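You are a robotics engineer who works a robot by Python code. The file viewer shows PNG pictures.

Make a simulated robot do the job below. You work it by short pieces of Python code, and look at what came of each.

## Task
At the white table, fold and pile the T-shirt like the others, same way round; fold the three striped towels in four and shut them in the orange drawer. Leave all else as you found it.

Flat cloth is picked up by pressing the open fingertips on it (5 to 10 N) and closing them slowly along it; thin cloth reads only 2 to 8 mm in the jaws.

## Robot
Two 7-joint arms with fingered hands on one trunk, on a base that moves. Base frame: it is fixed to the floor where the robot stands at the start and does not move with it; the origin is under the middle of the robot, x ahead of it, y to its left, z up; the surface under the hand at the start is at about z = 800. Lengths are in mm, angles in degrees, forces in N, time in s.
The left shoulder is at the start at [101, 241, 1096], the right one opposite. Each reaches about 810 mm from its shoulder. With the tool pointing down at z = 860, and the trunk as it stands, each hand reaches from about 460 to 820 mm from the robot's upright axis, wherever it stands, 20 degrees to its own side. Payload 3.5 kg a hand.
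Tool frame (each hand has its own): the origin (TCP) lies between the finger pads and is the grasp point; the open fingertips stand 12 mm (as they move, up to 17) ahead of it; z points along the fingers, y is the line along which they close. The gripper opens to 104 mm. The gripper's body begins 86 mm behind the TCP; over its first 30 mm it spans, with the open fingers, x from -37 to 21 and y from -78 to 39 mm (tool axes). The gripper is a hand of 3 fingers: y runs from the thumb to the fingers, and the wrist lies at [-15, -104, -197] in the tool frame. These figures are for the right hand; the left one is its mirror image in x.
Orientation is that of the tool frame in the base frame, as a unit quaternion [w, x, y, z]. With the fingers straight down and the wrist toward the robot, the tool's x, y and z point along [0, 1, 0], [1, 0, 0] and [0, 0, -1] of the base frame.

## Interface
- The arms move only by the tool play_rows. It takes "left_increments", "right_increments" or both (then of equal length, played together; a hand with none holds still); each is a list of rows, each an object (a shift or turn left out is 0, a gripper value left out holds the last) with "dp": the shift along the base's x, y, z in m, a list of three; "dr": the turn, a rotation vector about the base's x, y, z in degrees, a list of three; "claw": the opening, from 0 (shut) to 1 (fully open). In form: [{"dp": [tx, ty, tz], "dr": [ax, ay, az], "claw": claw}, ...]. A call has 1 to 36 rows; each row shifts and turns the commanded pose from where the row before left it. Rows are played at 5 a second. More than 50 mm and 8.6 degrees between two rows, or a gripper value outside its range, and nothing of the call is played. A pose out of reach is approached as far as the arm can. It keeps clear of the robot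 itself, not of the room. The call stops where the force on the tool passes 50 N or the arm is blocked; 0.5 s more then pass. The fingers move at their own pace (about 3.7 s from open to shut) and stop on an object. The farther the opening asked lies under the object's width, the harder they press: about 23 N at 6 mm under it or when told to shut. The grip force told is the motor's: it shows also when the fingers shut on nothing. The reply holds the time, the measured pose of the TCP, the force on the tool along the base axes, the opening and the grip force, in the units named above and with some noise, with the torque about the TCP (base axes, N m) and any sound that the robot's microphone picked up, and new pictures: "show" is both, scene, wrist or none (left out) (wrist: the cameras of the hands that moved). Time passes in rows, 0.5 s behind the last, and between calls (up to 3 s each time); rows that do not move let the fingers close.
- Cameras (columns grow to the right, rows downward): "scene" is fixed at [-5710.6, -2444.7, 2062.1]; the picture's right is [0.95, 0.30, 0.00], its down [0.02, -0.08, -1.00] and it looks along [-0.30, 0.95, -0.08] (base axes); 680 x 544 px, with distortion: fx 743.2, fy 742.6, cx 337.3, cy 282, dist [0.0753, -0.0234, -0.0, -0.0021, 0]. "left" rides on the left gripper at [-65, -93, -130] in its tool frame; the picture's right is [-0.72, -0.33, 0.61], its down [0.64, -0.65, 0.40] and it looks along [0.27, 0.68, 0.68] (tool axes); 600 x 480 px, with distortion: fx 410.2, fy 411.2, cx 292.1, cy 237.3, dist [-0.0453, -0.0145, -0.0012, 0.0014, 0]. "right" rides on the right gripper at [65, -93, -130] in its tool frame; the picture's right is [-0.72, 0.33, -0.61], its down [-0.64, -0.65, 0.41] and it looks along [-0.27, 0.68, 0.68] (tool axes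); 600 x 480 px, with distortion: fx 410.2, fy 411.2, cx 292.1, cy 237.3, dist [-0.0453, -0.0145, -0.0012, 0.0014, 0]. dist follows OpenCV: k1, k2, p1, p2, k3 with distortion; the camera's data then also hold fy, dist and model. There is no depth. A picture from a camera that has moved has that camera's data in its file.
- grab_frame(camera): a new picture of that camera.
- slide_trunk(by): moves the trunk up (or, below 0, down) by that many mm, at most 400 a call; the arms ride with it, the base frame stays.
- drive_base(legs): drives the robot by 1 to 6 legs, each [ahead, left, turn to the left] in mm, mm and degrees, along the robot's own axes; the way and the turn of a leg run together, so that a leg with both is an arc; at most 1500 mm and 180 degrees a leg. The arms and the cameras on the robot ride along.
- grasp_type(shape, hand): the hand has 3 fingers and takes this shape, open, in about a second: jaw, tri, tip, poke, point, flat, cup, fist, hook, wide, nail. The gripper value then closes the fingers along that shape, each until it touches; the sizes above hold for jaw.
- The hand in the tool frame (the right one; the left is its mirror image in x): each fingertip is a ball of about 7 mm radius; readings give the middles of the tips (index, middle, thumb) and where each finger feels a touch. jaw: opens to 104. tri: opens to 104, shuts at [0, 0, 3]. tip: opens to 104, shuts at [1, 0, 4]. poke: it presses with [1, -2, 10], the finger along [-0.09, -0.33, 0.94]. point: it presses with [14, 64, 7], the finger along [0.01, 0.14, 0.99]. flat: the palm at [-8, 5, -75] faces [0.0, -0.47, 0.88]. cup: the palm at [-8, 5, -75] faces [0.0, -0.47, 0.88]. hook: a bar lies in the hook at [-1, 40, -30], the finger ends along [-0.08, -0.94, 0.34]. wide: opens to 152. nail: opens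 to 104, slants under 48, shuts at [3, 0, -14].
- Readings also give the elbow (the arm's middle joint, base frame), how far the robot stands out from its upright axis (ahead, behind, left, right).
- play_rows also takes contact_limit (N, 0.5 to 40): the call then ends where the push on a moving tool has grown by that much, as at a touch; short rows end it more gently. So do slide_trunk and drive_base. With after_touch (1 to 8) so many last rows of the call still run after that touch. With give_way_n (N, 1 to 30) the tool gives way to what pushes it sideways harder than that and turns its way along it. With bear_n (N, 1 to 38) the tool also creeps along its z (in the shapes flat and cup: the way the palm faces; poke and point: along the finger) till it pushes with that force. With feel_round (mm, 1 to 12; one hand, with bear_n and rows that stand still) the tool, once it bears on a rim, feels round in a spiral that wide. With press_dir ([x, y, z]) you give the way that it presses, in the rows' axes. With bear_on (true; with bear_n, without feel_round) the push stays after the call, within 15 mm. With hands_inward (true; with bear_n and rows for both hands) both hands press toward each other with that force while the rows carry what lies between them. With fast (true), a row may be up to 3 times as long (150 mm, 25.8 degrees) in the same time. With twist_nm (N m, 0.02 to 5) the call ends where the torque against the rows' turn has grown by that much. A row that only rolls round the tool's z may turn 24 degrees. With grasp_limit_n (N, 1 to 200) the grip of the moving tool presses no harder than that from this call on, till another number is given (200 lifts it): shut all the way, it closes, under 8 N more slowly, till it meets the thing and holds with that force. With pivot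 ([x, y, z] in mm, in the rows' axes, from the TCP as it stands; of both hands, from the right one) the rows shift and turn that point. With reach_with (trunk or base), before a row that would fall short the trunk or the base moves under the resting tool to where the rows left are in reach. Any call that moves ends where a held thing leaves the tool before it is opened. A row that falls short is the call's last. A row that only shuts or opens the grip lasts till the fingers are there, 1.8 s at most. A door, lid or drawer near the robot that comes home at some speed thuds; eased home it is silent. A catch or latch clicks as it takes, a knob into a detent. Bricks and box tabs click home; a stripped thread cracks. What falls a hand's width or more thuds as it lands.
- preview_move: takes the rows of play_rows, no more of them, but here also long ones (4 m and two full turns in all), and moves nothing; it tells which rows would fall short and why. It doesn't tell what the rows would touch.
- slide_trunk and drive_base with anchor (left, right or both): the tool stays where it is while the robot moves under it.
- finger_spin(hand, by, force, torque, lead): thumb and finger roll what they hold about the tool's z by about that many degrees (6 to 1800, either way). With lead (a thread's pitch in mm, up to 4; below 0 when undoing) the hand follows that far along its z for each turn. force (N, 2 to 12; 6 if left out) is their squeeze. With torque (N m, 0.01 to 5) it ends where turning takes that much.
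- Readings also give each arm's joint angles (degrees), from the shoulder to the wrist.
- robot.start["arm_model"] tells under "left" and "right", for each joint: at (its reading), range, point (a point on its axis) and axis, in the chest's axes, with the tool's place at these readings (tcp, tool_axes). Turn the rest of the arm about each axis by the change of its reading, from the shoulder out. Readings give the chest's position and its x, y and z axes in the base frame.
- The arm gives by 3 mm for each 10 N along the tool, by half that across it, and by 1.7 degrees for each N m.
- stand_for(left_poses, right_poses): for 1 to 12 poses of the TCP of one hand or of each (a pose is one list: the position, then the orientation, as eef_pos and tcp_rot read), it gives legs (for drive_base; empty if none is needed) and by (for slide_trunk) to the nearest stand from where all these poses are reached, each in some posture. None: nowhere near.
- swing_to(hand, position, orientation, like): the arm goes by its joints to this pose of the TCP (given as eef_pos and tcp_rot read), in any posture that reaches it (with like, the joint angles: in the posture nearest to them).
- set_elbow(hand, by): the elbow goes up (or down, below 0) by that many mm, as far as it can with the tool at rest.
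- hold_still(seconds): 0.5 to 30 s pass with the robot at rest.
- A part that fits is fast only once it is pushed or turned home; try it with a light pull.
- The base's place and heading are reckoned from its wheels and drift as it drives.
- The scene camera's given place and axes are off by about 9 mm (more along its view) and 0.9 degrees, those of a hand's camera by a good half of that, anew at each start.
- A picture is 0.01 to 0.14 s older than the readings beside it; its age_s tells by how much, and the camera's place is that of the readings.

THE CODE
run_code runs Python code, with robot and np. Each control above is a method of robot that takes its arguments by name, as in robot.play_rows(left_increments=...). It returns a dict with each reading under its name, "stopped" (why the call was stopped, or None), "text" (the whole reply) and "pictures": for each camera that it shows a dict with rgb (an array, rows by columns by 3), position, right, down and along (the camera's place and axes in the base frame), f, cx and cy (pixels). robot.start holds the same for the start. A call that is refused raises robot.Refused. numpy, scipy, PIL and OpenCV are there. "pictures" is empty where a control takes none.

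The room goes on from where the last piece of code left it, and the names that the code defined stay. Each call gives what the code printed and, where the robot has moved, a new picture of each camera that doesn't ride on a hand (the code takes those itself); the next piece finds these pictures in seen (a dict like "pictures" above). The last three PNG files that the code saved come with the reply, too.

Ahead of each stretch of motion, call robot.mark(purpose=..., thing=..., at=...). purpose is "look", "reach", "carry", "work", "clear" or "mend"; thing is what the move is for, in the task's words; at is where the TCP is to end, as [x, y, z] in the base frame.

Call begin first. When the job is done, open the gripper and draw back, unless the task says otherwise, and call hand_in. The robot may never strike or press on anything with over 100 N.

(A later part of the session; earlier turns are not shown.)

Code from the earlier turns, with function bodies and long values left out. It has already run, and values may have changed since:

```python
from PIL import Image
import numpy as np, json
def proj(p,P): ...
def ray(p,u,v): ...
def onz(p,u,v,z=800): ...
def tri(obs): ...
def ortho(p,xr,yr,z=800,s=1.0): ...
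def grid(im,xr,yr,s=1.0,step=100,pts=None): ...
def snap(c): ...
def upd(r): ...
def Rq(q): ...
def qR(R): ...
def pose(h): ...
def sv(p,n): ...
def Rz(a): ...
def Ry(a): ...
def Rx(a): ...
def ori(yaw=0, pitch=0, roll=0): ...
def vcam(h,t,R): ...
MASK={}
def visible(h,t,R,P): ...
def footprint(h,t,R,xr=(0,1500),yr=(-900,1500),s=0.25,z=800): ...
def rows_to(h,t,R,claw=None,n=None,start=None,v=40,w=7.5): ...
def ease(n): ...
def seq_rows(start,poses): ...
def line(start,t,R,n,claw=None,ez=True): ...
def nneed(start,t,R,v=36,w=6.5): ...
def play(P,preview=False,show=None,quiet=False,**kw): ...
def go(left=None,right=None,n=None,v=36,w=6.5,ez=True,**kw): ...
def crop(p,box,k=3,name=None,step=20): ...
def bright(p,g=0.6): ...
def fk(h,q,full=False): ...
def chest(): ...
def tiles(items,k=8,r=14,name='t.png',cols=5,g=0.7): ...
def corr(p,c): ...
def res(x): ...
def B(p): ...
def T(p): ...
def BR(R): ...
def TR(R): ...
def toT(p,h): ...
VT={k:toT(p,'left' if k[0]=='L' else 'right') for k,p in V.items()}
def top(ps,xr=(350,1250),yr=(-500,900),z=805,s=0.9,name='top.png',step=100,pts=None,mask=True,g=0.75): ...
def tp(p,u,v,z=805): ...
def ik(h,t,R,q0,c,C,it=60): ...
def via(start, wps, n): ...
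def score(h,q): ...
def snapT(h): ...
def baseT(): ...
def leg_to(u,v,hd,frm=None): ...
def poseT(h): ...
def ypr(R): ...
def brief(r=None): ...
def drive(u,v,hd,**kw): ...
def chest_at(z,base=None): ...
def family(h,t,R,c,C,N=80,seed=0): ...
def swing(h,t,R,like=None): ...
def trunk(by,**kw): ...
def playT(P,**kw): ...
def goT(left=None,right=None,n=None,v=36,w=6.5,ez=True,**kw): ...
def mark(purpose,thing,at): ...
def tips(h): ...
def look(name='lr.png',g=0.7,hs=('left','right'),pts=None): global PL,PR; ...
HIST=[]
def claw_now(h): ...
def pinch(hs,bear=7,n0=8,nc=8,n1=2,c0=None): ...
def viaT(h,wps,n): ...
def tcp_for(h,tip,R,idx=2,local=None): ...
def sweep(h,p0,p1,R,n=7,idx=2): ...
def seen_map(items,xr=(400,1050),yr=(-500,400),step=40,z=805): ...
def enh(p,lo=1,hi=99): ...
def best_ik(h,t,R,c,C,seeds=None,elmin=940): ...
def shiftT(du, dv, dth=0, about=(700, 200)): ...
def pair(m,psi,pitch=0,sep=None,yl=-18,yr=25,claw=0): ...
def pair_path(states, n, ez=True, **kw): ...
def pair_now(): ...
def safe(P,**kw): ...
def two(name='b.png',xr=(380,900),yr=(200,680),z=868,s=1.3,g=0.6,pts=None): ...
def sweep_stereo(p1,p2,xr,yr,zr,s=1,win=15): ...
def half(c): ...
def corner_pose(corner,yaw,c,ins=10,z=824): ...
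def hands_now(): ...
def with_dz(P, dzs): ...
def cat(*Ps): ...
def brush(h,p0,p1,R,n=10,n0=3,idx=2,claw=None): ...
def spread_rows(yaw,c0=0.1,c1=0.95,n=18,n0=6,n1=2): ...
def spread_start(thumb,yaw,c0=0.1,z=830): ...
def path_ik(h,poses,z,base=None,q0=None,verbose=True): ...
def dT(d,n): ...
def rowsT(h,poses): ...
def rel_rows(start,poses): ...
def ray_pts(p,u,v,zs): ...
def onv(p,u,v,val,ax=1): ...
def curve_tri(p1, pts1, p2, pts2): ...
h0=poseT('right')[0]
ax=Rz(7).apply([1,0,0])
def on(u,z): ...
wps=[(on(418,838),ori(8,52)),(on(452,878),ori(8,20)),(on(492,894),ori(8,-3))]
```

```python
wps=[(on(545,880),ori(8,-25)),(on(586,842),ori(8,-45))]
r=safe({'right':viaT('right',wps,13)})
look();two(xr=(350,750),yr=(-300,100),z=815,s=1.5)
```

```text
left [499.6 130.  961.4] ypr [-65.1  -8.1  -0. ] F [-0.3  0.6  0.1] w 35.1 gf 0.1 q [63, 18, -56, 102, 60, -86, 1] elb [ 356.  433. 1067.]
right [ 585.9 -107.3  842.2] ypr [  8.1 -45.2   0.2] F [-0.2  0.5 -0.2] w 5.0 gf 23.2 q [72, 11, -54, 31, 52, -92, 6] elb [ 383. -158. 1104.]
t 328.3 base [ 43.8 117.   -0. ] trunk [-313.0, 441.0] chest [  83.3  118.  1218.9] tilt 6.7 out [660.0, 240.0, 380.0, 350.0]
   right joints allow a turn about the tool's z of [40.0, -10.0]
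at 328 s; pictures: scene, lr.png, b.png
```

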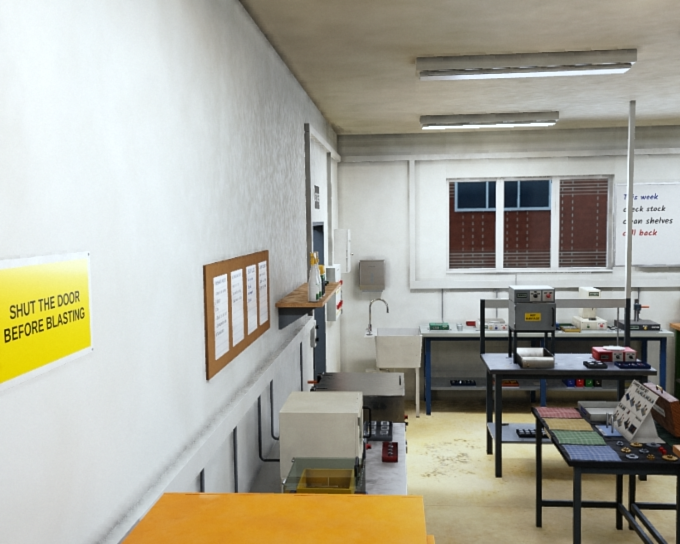

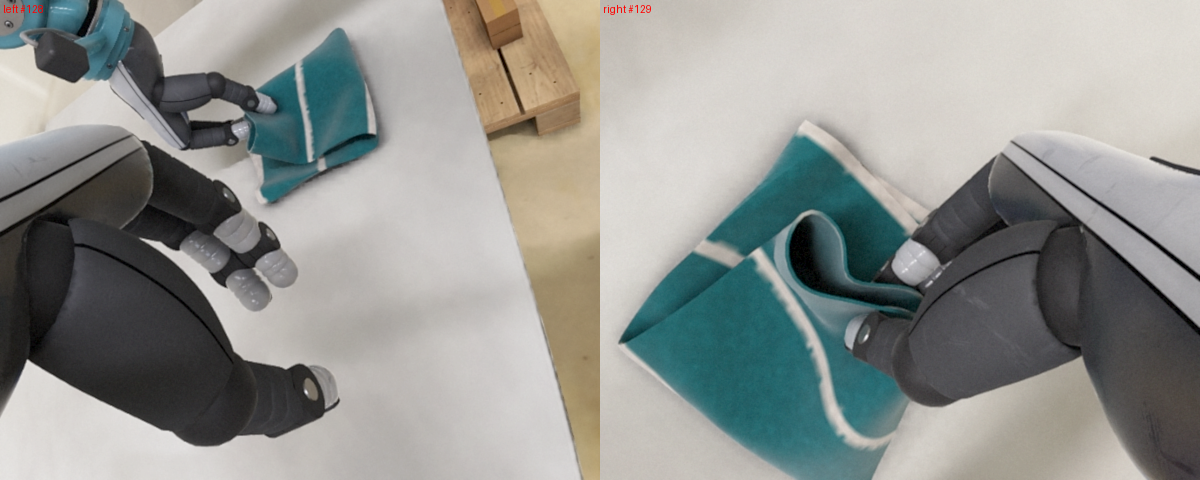

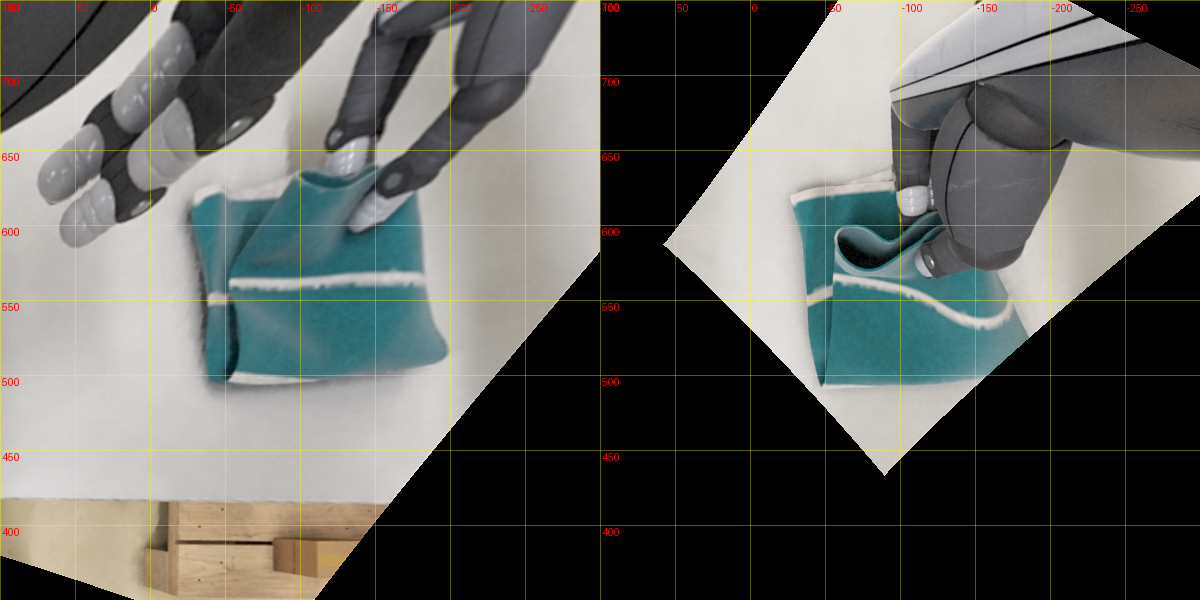

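```python
print(tri([(PL,310,161),(PR,158,253)]));print(tri([(PL,323,170),(PR,99,248)]));print(tri([(PL,262,200),(PR,207,124)]));print(tri([(PL,377,135),(PR,21,345)]))
crop(PL,(220,10,400,220),4,'a.png');crop(PR,(0,100,340,480),2,'c.png')
print(tips('right'))
```

```text
(array([564.7, -57.4, 809.7]), [array([ 0.1, -0.2]), array([ 0. , -0.5])])
(array([549.3, -38.5, 815.2]), [array([ 0.3, -0.8]), array([ 0. , -1.9])])
(array([617.9, -29.6, 818.5]), [array([-0.8,  1.1]), array([-0.4,  3.1])])
(array([494.3, -48.4, 817.3]), [array([ 0.1, -0.2]), array([ 0. , -0.4])])
[[ 589.  -104.   834.8]
 [ 589.5 -118.4  837.1]
 [ 581.1 -108.3  846. ]]
at 328 s; pictures: a.png, c.png
```

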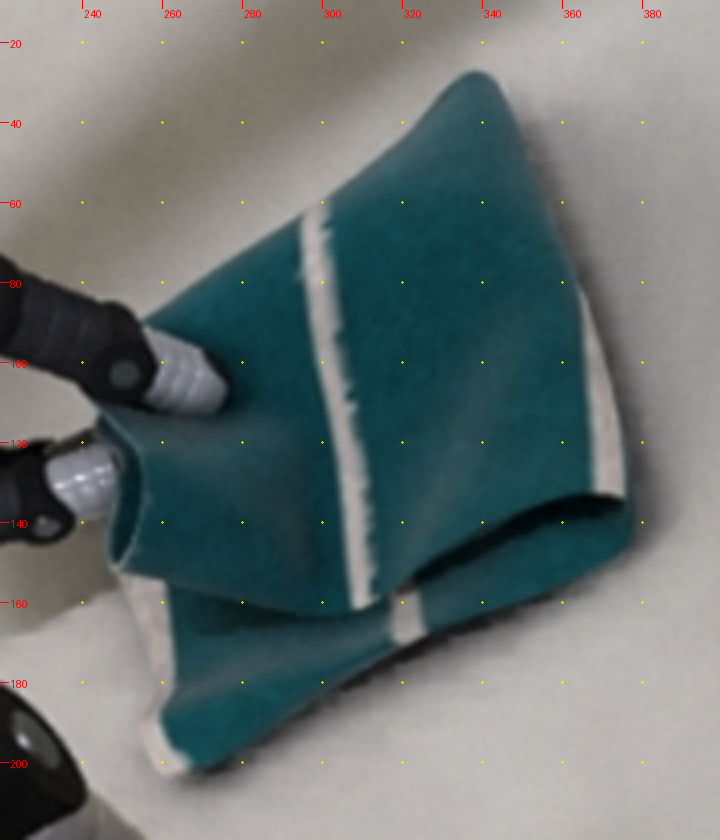

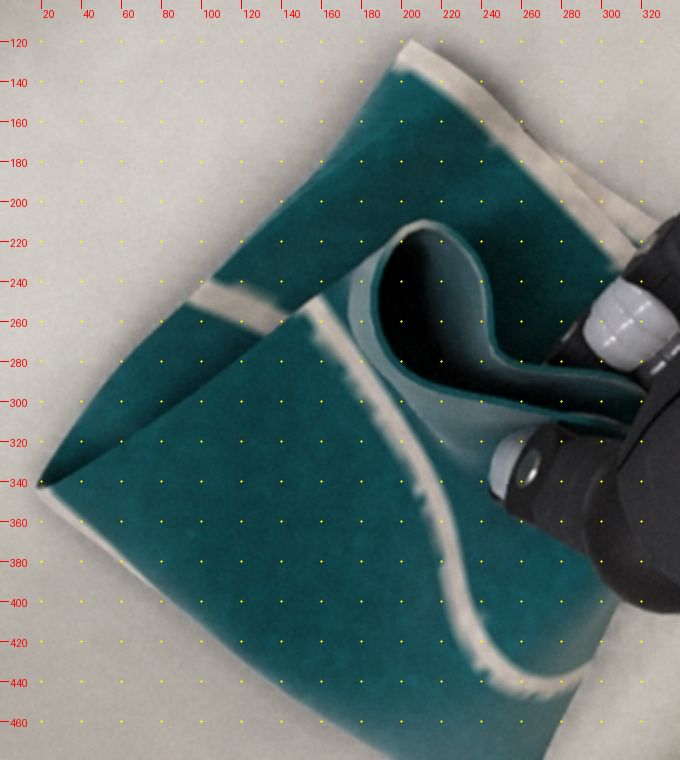

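```python
P=line(poseT('right'),[592,-95,832],ori(8,-45),5)
r=safe({'right':P})
mark('clear','teal striped towel',[625,-92,905])
a=poseT('right')
P=line(a,[600,-94,838],ori(8,-43),6,0.25,False)
P+=via(P[-1],[([626,-91,846],ori(8,-34),0.25),([648,-89,868],ori(8,-20),0.3),([625,-92,905],ori(8,-5),0.5)],14)
r=safe({'right':P})
look();two(xr=(350,750),yr=(-300,100),z=815,s=1.5)
```

```text
left [499.7 130.5 961.4] ypr [-65.2  -8.2  -0.1] F [-0.   0.4  0.3] w 35.1 gf 0.1 q [63, 19, -56, 102, 60, -86, 1] elb [ 356.  433. 1067.]
right [592.3 -94.8 832.1] ypr [  7.6 -44.8  -0.6] F [-0.2 -0.1  0. ] w 5.0 gf 22.9 q [74, 6, -54, 20, 52, -87, 3] elb [ 389. -129. 1115.]
t 329.8 base [ 43.8 117.   -0. ] trunk [-313.0, 441.0] chest [  83.4  118.4 1218.9] tilt 6.7 out [660.0, 240.0, 380.0, 320.0]
   right joints allow a turn about the tool's z of [20.0, 0.0]
left [499.5 130.3 961.4] ypr [-65.2  -8.2  -0.1] F [-0.3  0.4  0.3] w 35.1 gf 0.1 q [63, 19, -56, 102, 60, -86, 1] elb [ 355.  433. 1067.]
right [624.  -92.5 904.6] ypr [ 8.3 -5.2 -0.1] F [-0.1  0.2 -0.5] w 50.6 gf 0.1 q [57, 35, -50, 90, 41, -75, 32] elb [ 315. -278. 1067.]
t 334.1 base [ 43.8 117.   -0. ] trunk [-313.0, 441.0] chest [  83.1  118.1 1219.4] tilt 6.7 out [650.0, 240.0, 380.0, 480.0]
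   right joints allow a turn about the tool's z of [110.0, -80.0]
at 334 s; pictures: scene, lr.png, b.png
```

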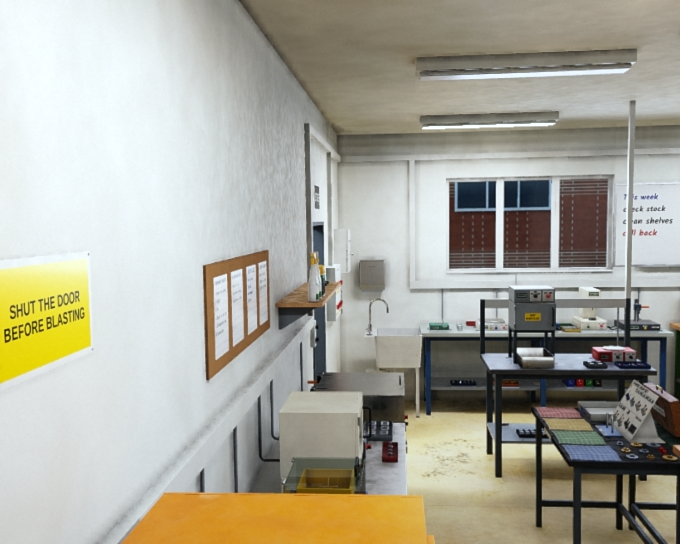

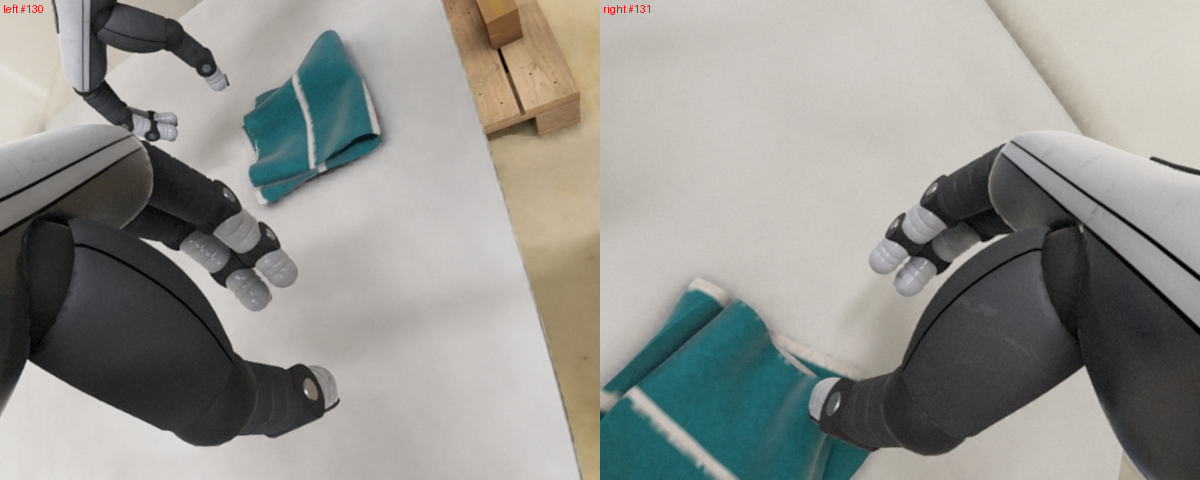

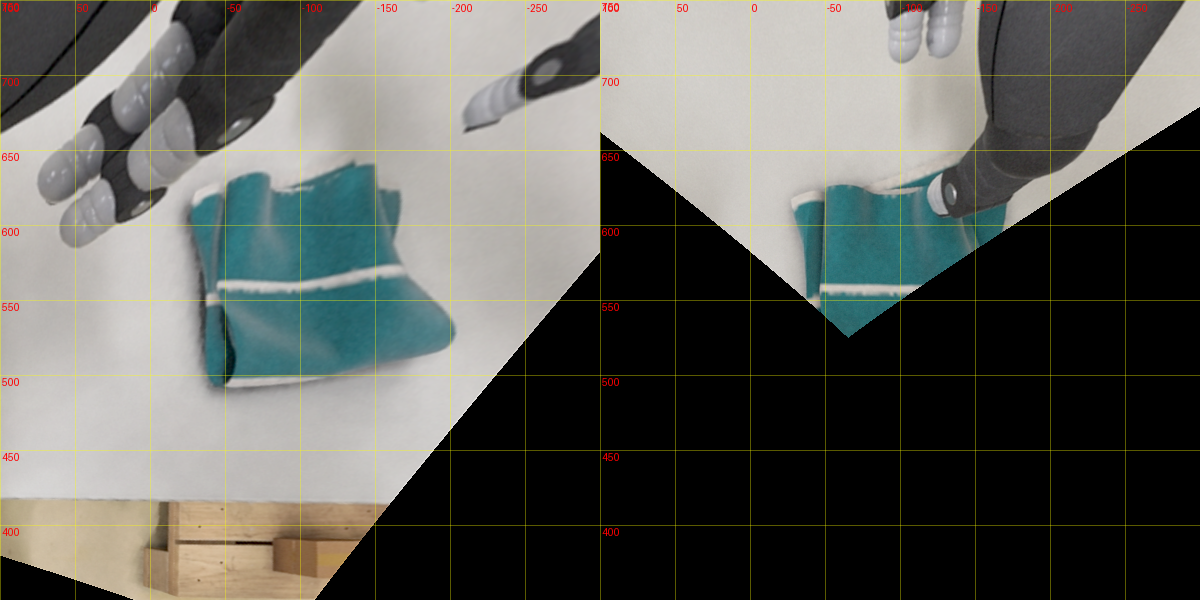

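```python
print(type(VT), list(VT.keys()) if isinstance(VT,dict) else len(VT))
def cands(P):
    out=[]
    items=(list(VT.items()) if isinstance(VT,dict) else list(enumerate(VT)))+[(f'H{i}',p) for i,p in enumerate(HIST)]
    for k,p in items:
        u,v=proj(p,np.array(P,float))
        if 20<u<580 and 20<v<460 and MASK[p['hand']][int(v),int(u)]==0: out.append((k,int(u),int(v),int(np.linalg.norm(np.array(P)-p['position'])),np.round(p['position']).tolist()))
    return out
for P in([600,745,815],[855,710,815]):
    print(P)
    for c in cands(P):print('  ',c)
```

```text
<class 'dict'> ['L0', 'L1', 'L2', 'R0', 'R1', 'R2', 'R3', 'L4', 'R4']
[600, 745, 815]
   ('L2', 339, 236, 737, [399.0, 384.0, 1427.0])
   ('H47', 21, 76, 715, [435.0, 371.0, 1402.0])
   ('H48', 288, 387, 635, [376.0, 502.0, 1357.0])
   ('H49', 95, 36, 695, [375.0, 386.0, 1367.0])
   ('H50', 326, 379, 728, [378.0, 511.0, 1468.0])
   ('H51', 84, 84, 780, [377.0, 395.0, 1476.0])
   ('H62', 311, 386, 519, [451.0, 551.0, 1273.0])
[855, 710, 815]
   ('L2', 376, 108, 829, [399.0, 384.0, 1427.0])
   ('H6', 33, 389, 867, [411.0, 29.0, 1116.0])
   ('H28', 41, 382, 836, [475.0, 65.0, 1189.0])
   ('H44', 373, 389, 974, [526.0, 481.0, 1704.0])
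   ('H45', 76, 175, 1021, [524.0, 351.0, 1712.0])
   ('H46', 252, 314, 746, [435.0, 493.0, 1393.0])
   ('H47', 184, 71, 797, [435.0, 371.0, 1402.0])
   ('H48', 204, 272, 752, [376.0, 502.0, 1357.0])
   ('H49', 247, 35, 799, [375.0, 386.0, 1367.0])
   ('H50', 245, 278, 833, [378.0, 511.0, 1468.0])
   ('H51', 221, 75, 874, [377.0, 395.0, 1476.0])
   ('H53', 161, 33, 651, [506.0, 370.0, 1248.0])
   ('H55', 160, 33, 651, [507.0, 370.0, 1247.0])
   ('H58', 163, 448, 367, [644.0, 502.0, 1033.0])
   ('H65', 187, 27, 566, [597.0, 311.0, 1123.0])
   ('H79', 166, 53, 883, [595.0, 17.0, 1298.0])
at 334 s; pictures: none, as the robot has not moved
```

```python
I=[np.array(top([p],xr=(450,1000),yr=(550,900),z=812,s=1.3,g=0.7,step=50,name=None,mask=False)) for p in(VT['L2'],HIST[48],HIST[62])];Image.fromarray(np.hstack(I)).save('a.png')
Image.fromarray(np.hstack([bright(HIST[62],0.7)['rgb'],bright(HIST[58],0.7)['rgb']])).save('c.png')
```

```text
at 334 s; pictures: a.png, c.png
```

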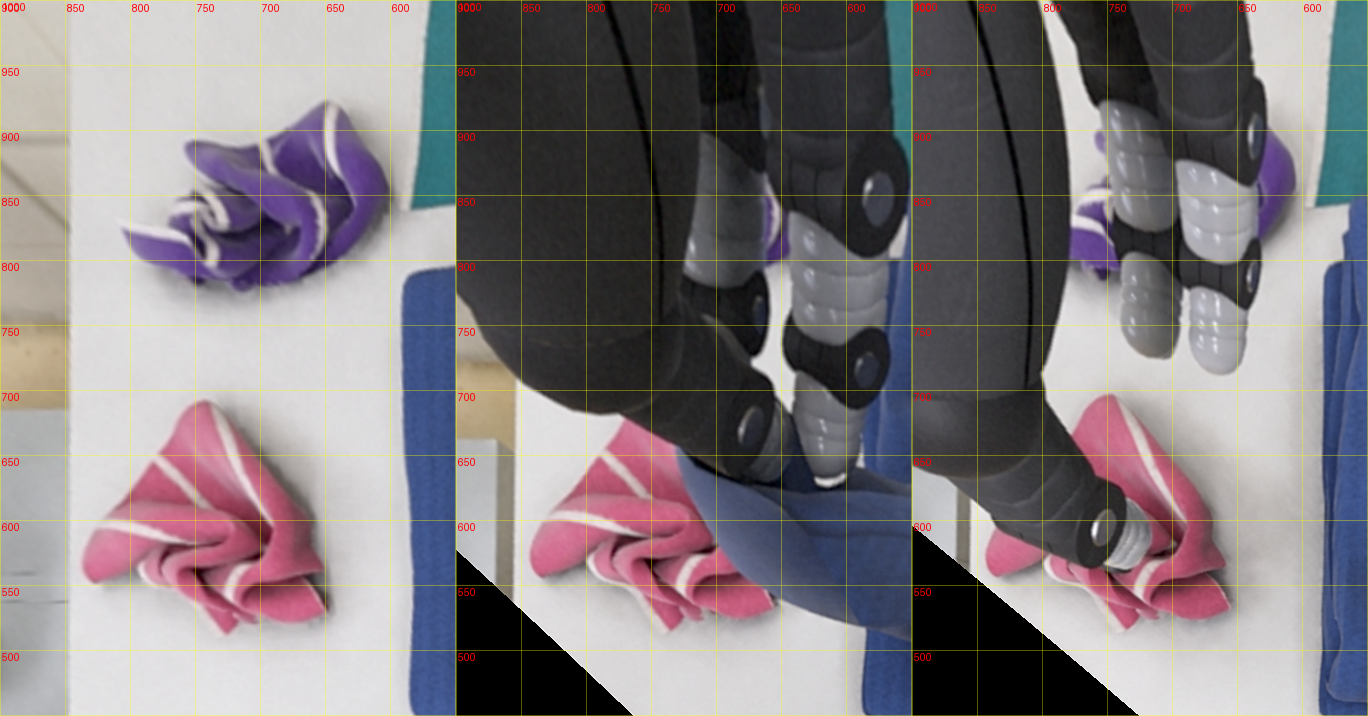

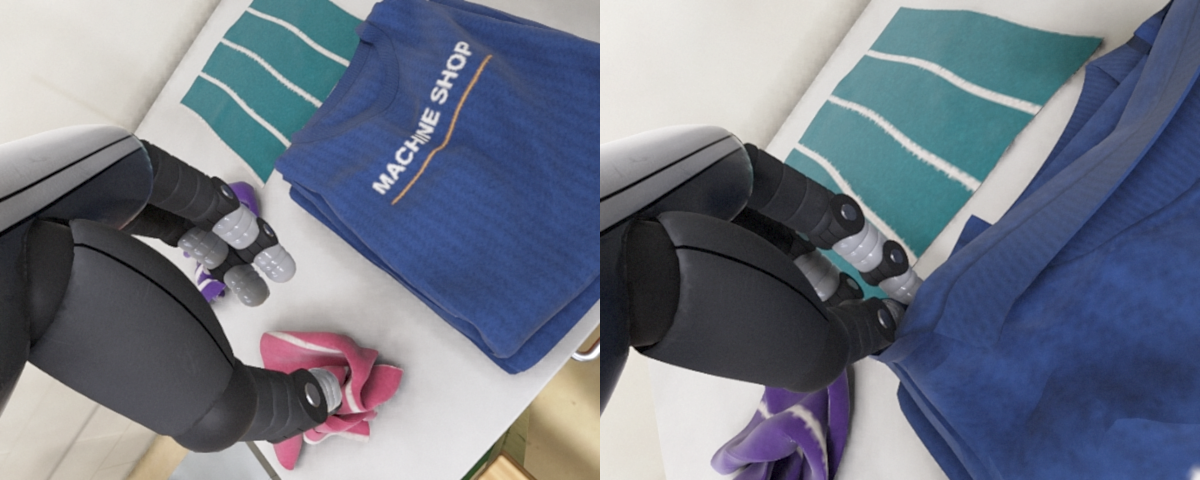

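```python
mark('reach','pink striped towel',[540,690,960])
r=drive(90,362,0)
a=poseT('left')
for t,R in[([500,600,1010],ori(35,0)),([490,680,970],ori(20,0)),([510,640,970],ori(40,5))]:
    p=vcam('left',t,R);print(t,[np.round(proj(p,np.array(q))).tolist() for q in([515,730,805],[530,650,815],[555,835,805],[690,745,810],[830,810,810])],visible('left',t,R,[[515,730,805],[530,650,815],[555,835,805],[690,745,810],[830,810,810]]))
```

```text
left [543.3 370.6 961.2] ypr [-65.   -8.2  -0.1] F [0.1 0.6 0.2] w 35.1 gf 0.1 q [63, 19, -56, 102, 60, -86, 1] elb [ 399.  672. 1067.]
right [668.5 148.1 904.4] ypr [ 8.3 -5.3 -0. ] F [0.1 0.2 0. ] w 50.6 gf 0.0 q [57, 35, -50, 90, 41, -75, 32] elb [ 359.  -38. 1067.]
t 336.2 base [ 89.3 355.2  -0. ] trunk [-313.0, 441.0] chest [ 126.9  358.2 1219.4] tilt 6.7 out [660.0, 240.0, 380.0, 470.0]
[500, 600, 1010] [[323.0, 364.0], [396.0, 347.0], [252.0, 325.0], [328.0, 206.0], [300.0, 127.0]] [ True  True  True  True  True]
[490, 680, 970] [[373.0, 363.0], [464.0, 311.0], [269.0, 346.0], [329.0, 194.0], [275.0, 131.0]] [ True  True  True  True  True]
[510, 640, 970] [[346.0, 375.0], [437.0, 365.0], [271.0, 322.0], [367.0, 195.0], [343.0, 109.0]] [ True  True  True  True  True]
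at 336 s; pictures: scene
```

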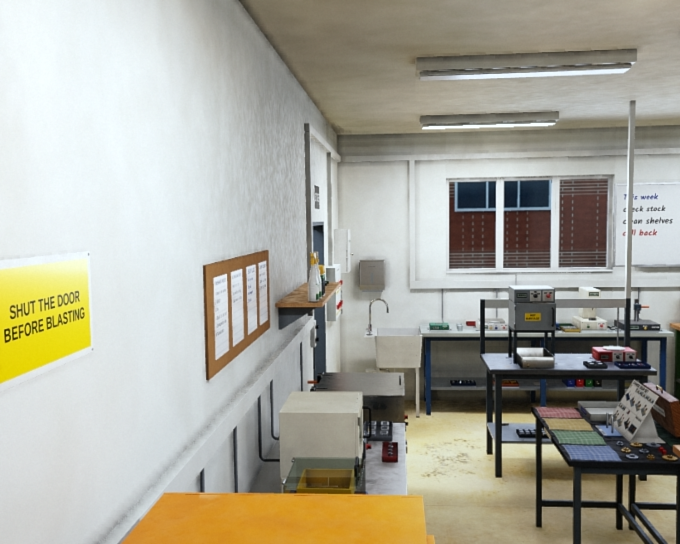

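```python
Q=[[515,730,805],[530,650,815],[555,835,805],[690,745,810]]
for t,R in[([470,600,990],ori(50,0)),([470,700,950],ori(35,0)),([480,640,960],ori(55,0))]:
    p=vcam('left',t,R);print(t,p['position'].round(),[np.round(proj(p,np.array(q))).tolist() for q in Q])
P=viaT('left',[([500,480,990],ori(-10,0),0.6),([478,610,985],ori(50,0),0.6)],26)
r=playT({'left':P},preview=True)
```

```text
[470, 600, 990] [ 460.  487. 1120.] [[332.0, 295.0], [407.0, 292.0], [273.0, 245.0], [371.0, 138.0]]
[470, 700, 950] [ 431.  594. 1080.] [[393.0, 312.0], [504.0, 279.0], [291.0, 275.0], [384.0, 127.0]]
[480, 640, 960] [ 480.  527. 1090.] [[352.0, 296.0], [443.0, 302.0], [288.0, 233.0], [408.0, 116.0]]
every row is in reach
left fingertips at the last pose, as now bent (base frame): [[355.0, 706.0, 981.0], [340.0, 714.0, 981.0], [326.0, 663.0, 982.0]]
at 336 s; pictures: scene
```

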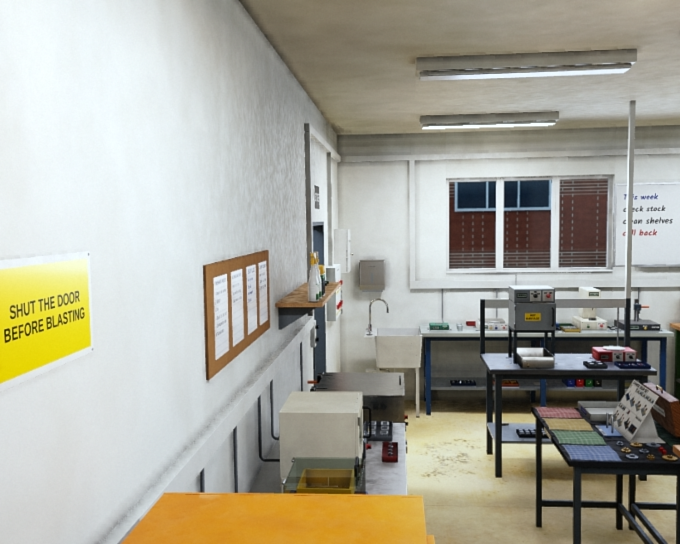

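```python
P=viaT('left',[([505,480,985],ori(-12,0),0.6),([480,630,965],ori(48,0),0.6)],25)
r=safe({'left':P});look('a.png',hs=('left',));PA=PL
r=goT(left=([480,700,925],ori(35,0),0.6));look('c.png',hs=('left',));PB=PL
Image.fromarray(np.hstack([bright(PA,.7)['rgb'],bright(PB,.7)['rgb']])).save('c.png')
I=[np.array(top([p],xr=(450,750),yr=(600,880),z=808,s=2.2,g=0.7,step=50,name=None,mask=False)) for p in(PA,PB)];Image.fromarray(np.hstack(I)).save('a.png')
```

```text
left [479.2 630.9 965.5] ypr [47.9  0.3  0.1] F [ 0.3 -0.7  0. ] w 64.0 gf 0.0 q [76, 56, -80, 138, 45, -115, 121] elb [ 327.  833. 1152.]
right [668.4 148.2 904.5] ypr [ 8.3 -5.3  0.1] F [-0.2  0.1 -0.3] w 50.6 gf 0.1 q [57, 35, -50, 90, 41, -75, 32] elb [ 359.  -38. 1067.]
t 341.6 base [ 89.4 355.7  -0.1] trunk [-313.0, 441.0] chest [ 126.7  358.3 1219.3] tilt 6.7 out [650.0, 240.0, 540.0, 480.0]
   left joints allow a turn about the tool's z of [290.0, -40.0]
left [480.8 698.7 925. ] ypr [35.1 -0.3  0. ] F [-0.1  0.   0.5] w 64.0 gf 0.0 q [70, 75, -84, 138, 34, -88, 102] elb [ 239.  884. 1172.]
right [668.5 148.3 904.5] ypr [ 8.3 -5.3  0.1] F [-0.3  0.2 -0.1] w 50.6 gf 0.0 q [57, 35, -50, 90, 41, -75, 32] elb [ 359.  -38. 1067.]
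t 343.3 base [ 89.4 355.7  -0.1] trunk [-313.0, 441.0] chest [ 126.7  358.3 1219.3] tilt 6.7 out [650.0, 240.0, 590.0, 470.0]
   left joints allow a turn about the tool's z of [260.0, -70.0]
at 343 s; pictures: scene, c.png, a.png
```

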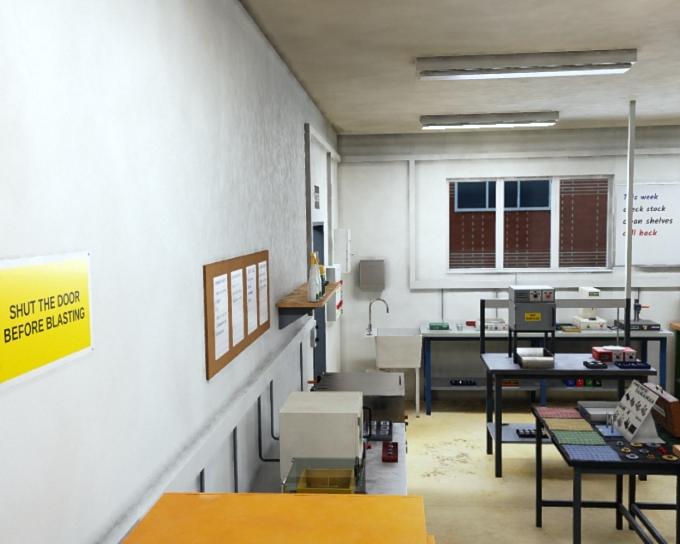

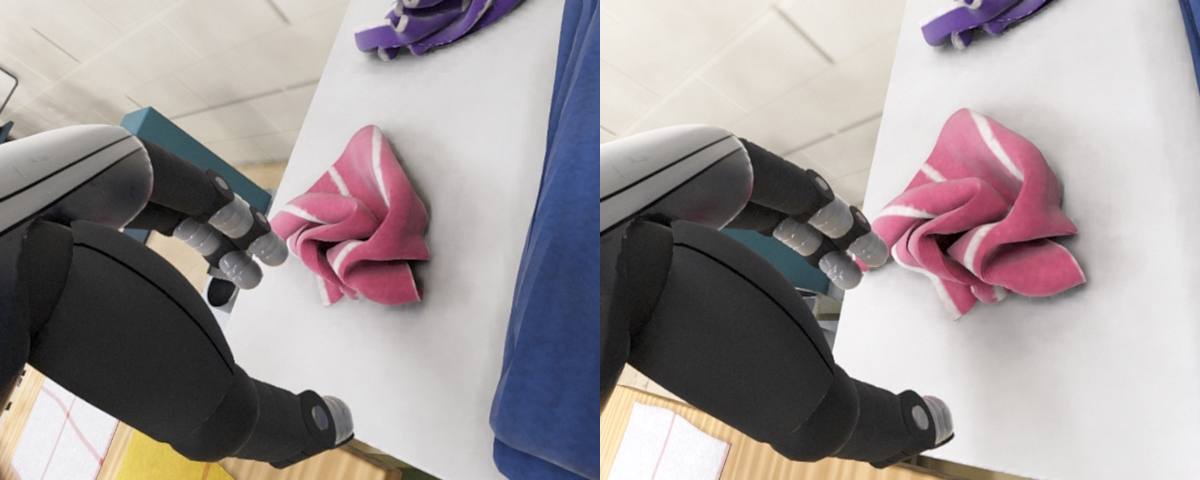

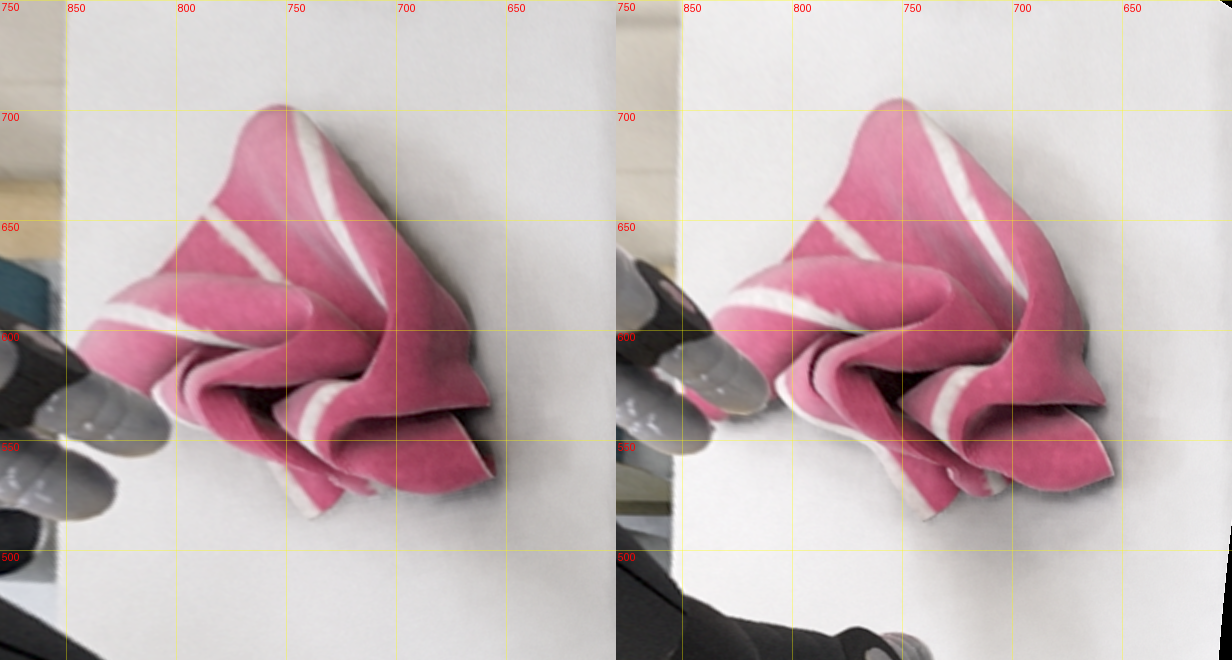

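```python
crop(bright(PA,.7),(260,110,450,320),5,'a.png');crop(bright(PB,.7),(250,95,500,330),5,'c.png')
```

```text
at 343 s; pictures: a.png, c.png
```

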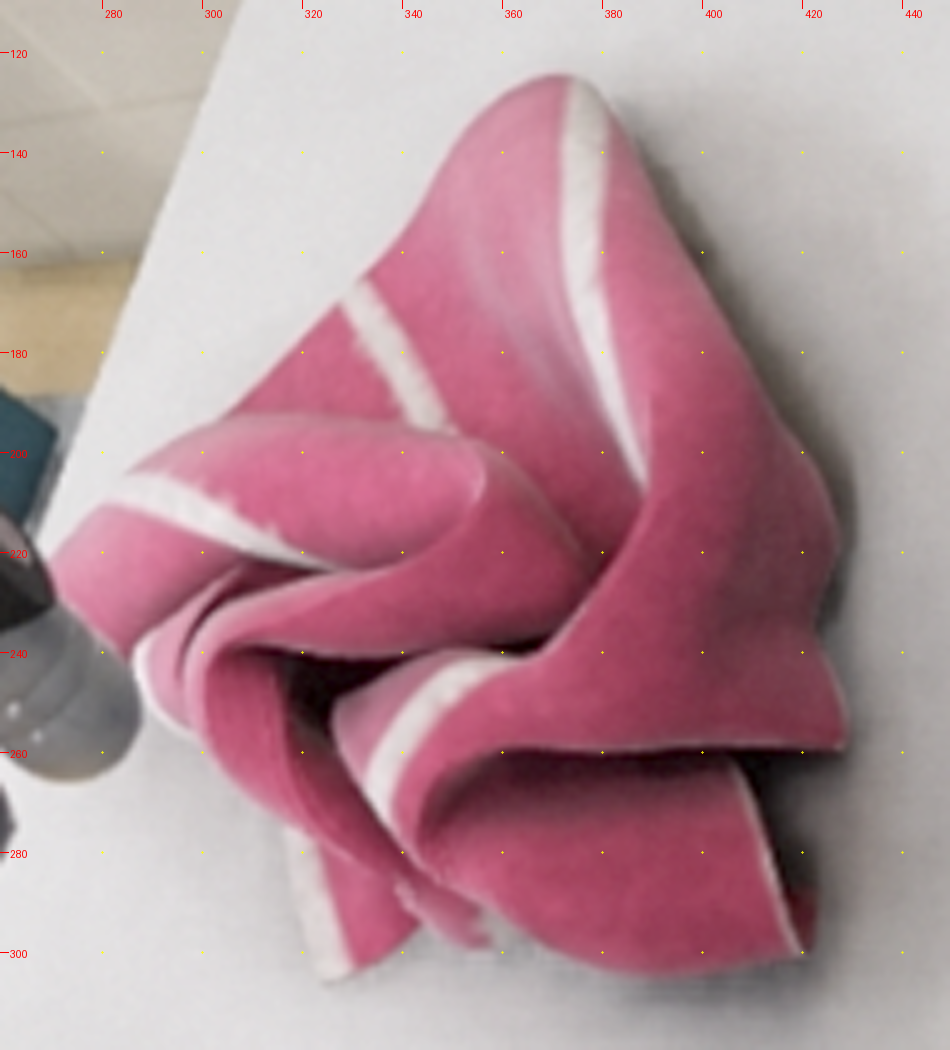

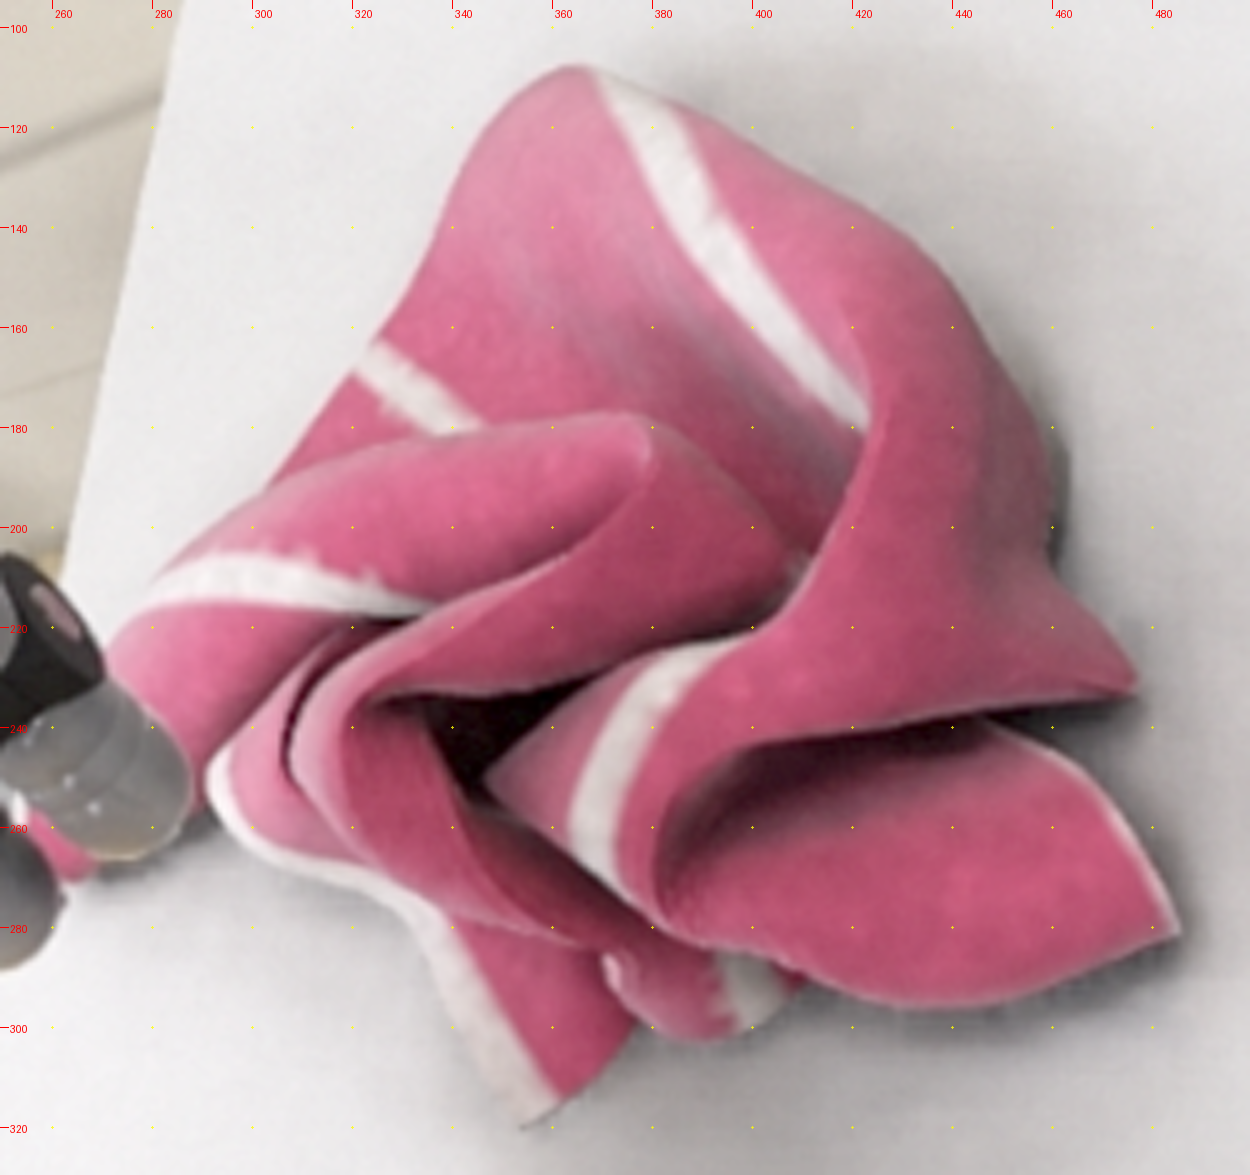

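```python
for n,a,b in[('C1',(325,306),(354,320)),('C1 stripe',(330,304),(362,315)),('C2',(419,300),(485,281)),('P3',(428,258),(477,233)),('ridge',(356,203),(380,183)),('apex',(374,125),(369,109)),('cross',(389,208),(423,178)),('stripe end',(330,168),(322,166)),('white bulge',(287,243),(291,249)),('tip',(327,252),(347,249)),('x',(317,275),(338,276)),('s2',(281,209),(278,215))]:
    print(n,tri([(PA,*a),(PB,*b)]))
p=HIST[62];crop(bright(p,.7),(250,320,420,480),6,'a.png')
crop(bright(VT['L2'],.7),(270,170,400,300),7,'c.png')
```

```text
C1 (array([515.7, 745.4, 799.6]), [array([-0., -0.]), array([0., 0.])])
C1 stripe (array([517. , 734.8, 807.2]), [array([0. , 0.1]), array([-0. , -0.1])])
C2 (array([531. , 651.8, 817.9]), [array([0.2, 0.4]), array([-0.3, -0.5])])
P3 (array([566.9, 658.1, 807.1]), [array([0.3, 0.5]), array([-0.4, -0.5])])
ridge (array([590.1, 704.4, 851.9]), [array([0.9, 1.2]), array([-1.3, -1.2])])
apex (array([692.6, 738.6, 817.1]), [array([0.7, 0.7]), array([-0.9, -0.7])])
cross (array([588.6, 677.4, 847.7]), [array([0.5, 0.7]), array([-0.7, -0.7])])
stripe end (array([657.7, 790.2, 803.2]), [array([-0.2, -0.2]), array([0.3, 0.2])])
white bulge (array([558.5, 779.2, 838.6]), [array([-1. , -1.1]), array([1.5, 1.1])])
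tip (array([555.6, 735.6, 832.1]), [array([-0.4, -0.5]), array([0.6, 0.6])])
x (array([535.3, 738.9, 832.9]), [array([-1.2, -1.7]), array([1.9, 1.8])])
s2 (array([590.3, 797.9, 841. ]), [array([0.1, 0. ]), array([-0.1, -0. ])])
at 343 s; pictures: a.png, c.png
```

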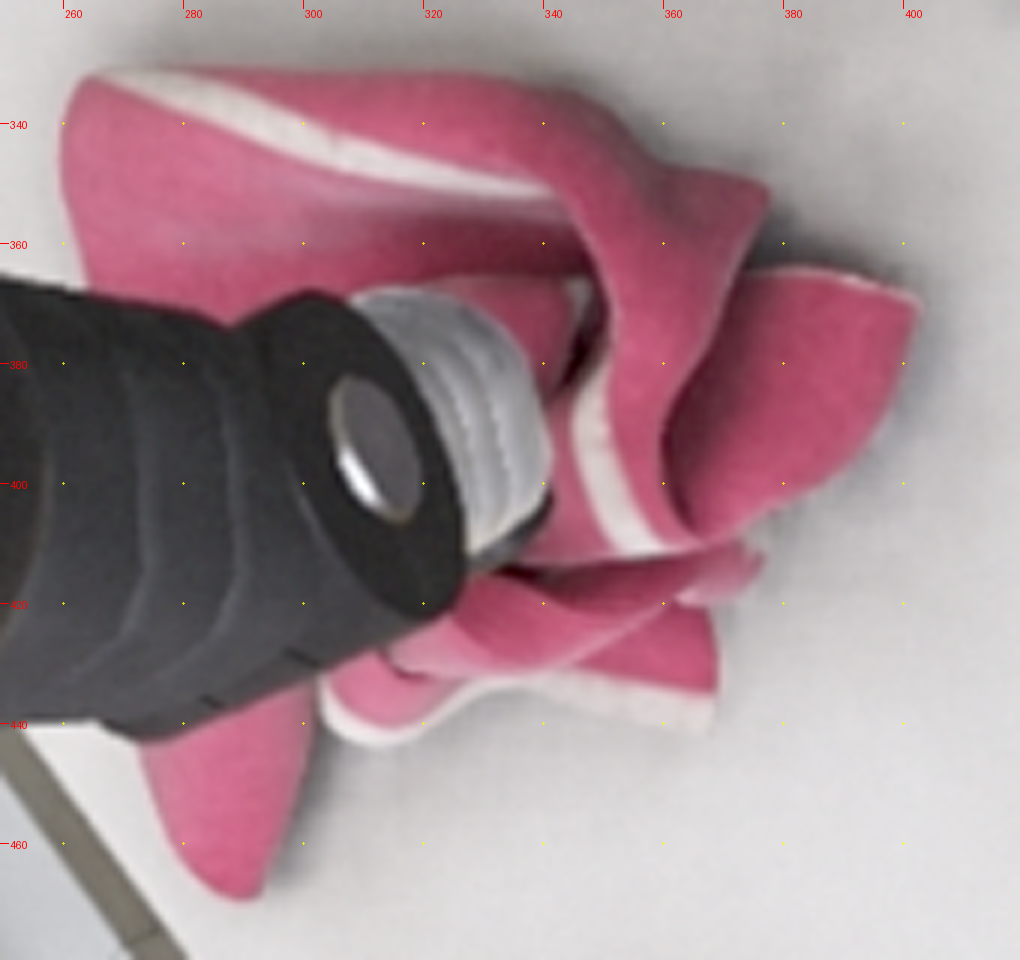

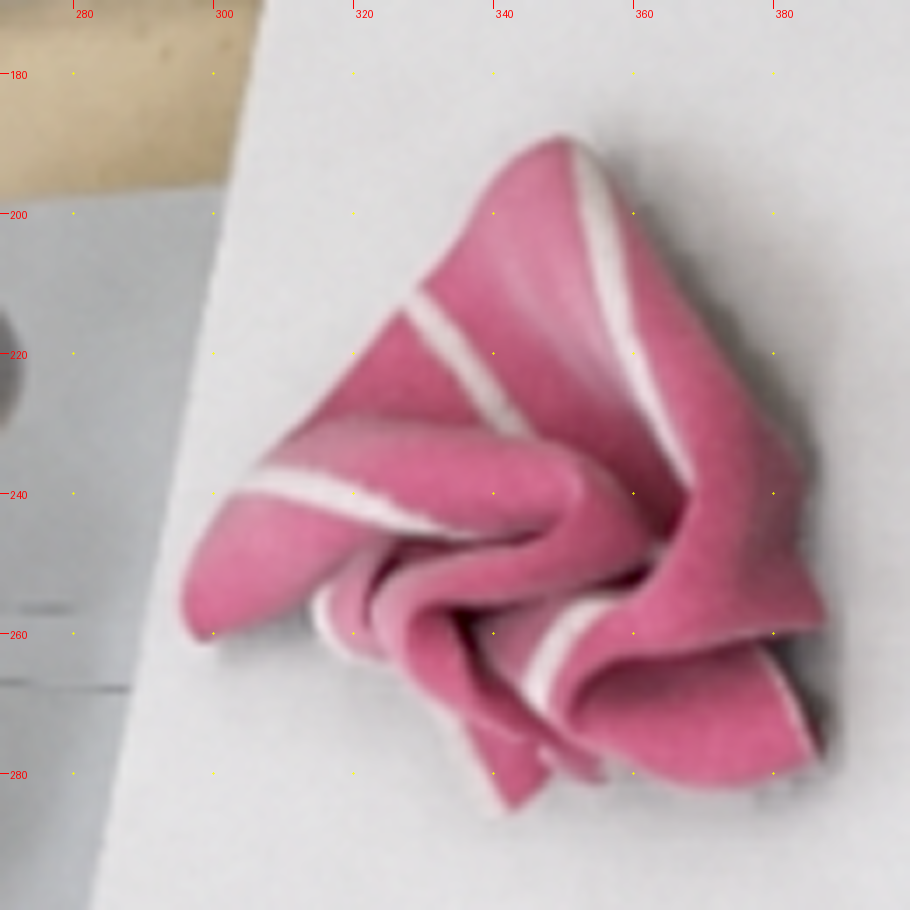

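```python
from scipy.optimize import least_squares
p62=dict(HIST[62])
pts62={'C2':(402.5,369.5),'P3':(377,351),'C1s':(368,435),'apex':(266,331),'cross':(341,351)}
ptsA={'C2':(419,300),'P3':(428,258),'C1s':(330,304),'apex':(374,125),'cross':(389,208)}
ptsB={'C2':(485,281),'P3':(477,233),'C1s':(362,315),'apex':(369,109),'cross':(423,178)}
def res(d):
    q=dict(p62);q['position']=np.array(p62['position'])+[d[0],d[1],0];out=[]
    for k in('C2','P3','C1s','apex'):
        X,e=tri([(q,*pts62[k]),(PA,*ptsA[k]),(PB,*ptsB[k])]);out+=list(np.ravel([np.array(proj(pp,X))-uv for pp,uv in((q,pts62[k]),(PA,ptsA[k]),(PB,ptsB[k]))]))
    return out
s=least_squares(res,[0,0]);print(s.x,np.round(s.fun,1));p62['position']=np.array(p62['position'])+[*s.x,0]
for k in pts62:print(k,tri([(p62,*pts62[k]),(PA,*ptsA[k]),(PB,*ptsB[k])]))
eB=[(485,281),(470,287),(455,293),(440,295),(425,294),(410,289),(395,283),(385,281)]
eA=[(419,300),(410,302),(400,304),(390,304),(380,303),(370,299),(360,291),(350,285),(343,281)]
e62=[(402.5,369.5),(401,378),(398,387),(394,394),(388,399),(380,403),(372,408),(364,410),(358,411)]
def near(p,poly,X):
    q=np.array(proj(p,X));P=np.array(poly,float);best=1e9
    for a,b in zip(P[:-1],P[1:]):
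        t=np.clip((q-a)@(b-a)/((b-a)@(b-a)),0,1);best=min(best,np.linalg.norm(a+t*(b-a)-q))
    return best
for uv in eB:
    zs=np.arange(795,850,1.);X=[onz(PB,*uv,z) for z in zs];d=[near(PA,eA,x)**2+near(p62,e62,x)**2 for x in X];i=np.argmin(d);print(uv,X[i].round(),np.sqrt(d[i]).round(1),zs[np.array(d)<d[i]+1][[0,-1]])
eB=[(485,281),(477,264),(467,249),(457,243),(447,239)];eA=[(419,300),(414,283),(410,270),(406,261)];e62=[(402.5,369.5),(393,366),(384,364),(373,365)]
for uv in eB:
    zs=np.arange(795,850,1.);X=[onz(PB,*uv,z) for z in zs];d=[near(PA,eA,x)**2+near(p62,e62,x)**2 for x in X];i=np.argmin(d);print(uv,X[i].round(),np.sqrt(d[i]).round(1),zs[np.array(d)<d[i]+1][[0,-1]])
```

```text
[-0.5 -2.2] [-0.   0.   0.2  0.5 -0.2 -0.5  0.1 -0.1  0.3  0.5 -0.6 -0.5  0.1 -0.2  0.1  0.  -0.3  0.1 -0.1  0.2  0.7  0.9 -0.5 -1. ]
C2 (array([530.8, 651.6, 818.2]), [array([-0.,  0.]), array([0.2, 0.5]), array([-0.2, -0.5])])
P3 (array([567. , 658.2, 806.8]), [array([ 0.1, -0.1]), array([0.3, 0.5]), array([-0.6, -0.5])])
C1s (array([517.3, 735.8, 805.9]), [array([ 0.1, -0.2]), array([0.1, 0. ]), array([-0.3,  0.1])])
apex (array([691.1, 737.2, 818.7]), [array([-0.1,  0.2]), array([0.7, 0.9]), array([-0.5, -1. ])])
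cross (array([586.4, 675.4, 851.1]), [array([-0.4, -0. ]), array([0. , 1.4]), array([ 0.3, -1.1])])
(485, 281) [531. 652. 818.] 0.9 [816. 821.]
(470, 287) [526. 658. 823.] 0.7 [818. 828.]
(455, 293) [524. 667. 821.] 1.3 [817. 825.]
(440, 295) [522. 675. 825.] 1.5 [821. 829.]
(425, 294) [523. 684. 825.] 1.2 [822. 828.]
(410, 289) [526. 692. 827.] 1.1 [824. 829.]
(395, 283) [528. 699. 833.] 1.8 [830. 835.]
(385, 281) [532. 708. 828.] 0.4 [825. 832.]
(485, 281) [531. 652. 818.] 0.9 [816. 820.]
(477, 264) [538. 654. 825.] 0.1 [823. 827.]
(467, 249) [547. 658. 827.] 0.4 [825. 829.]
(457, 243) [555. 666. 821.] 0.8 [819. 823.]
(447, 239) [561. 674. 815.] 4.3 [813. 817.]
at 343 s; pictures: none, as the robot has not moved
```

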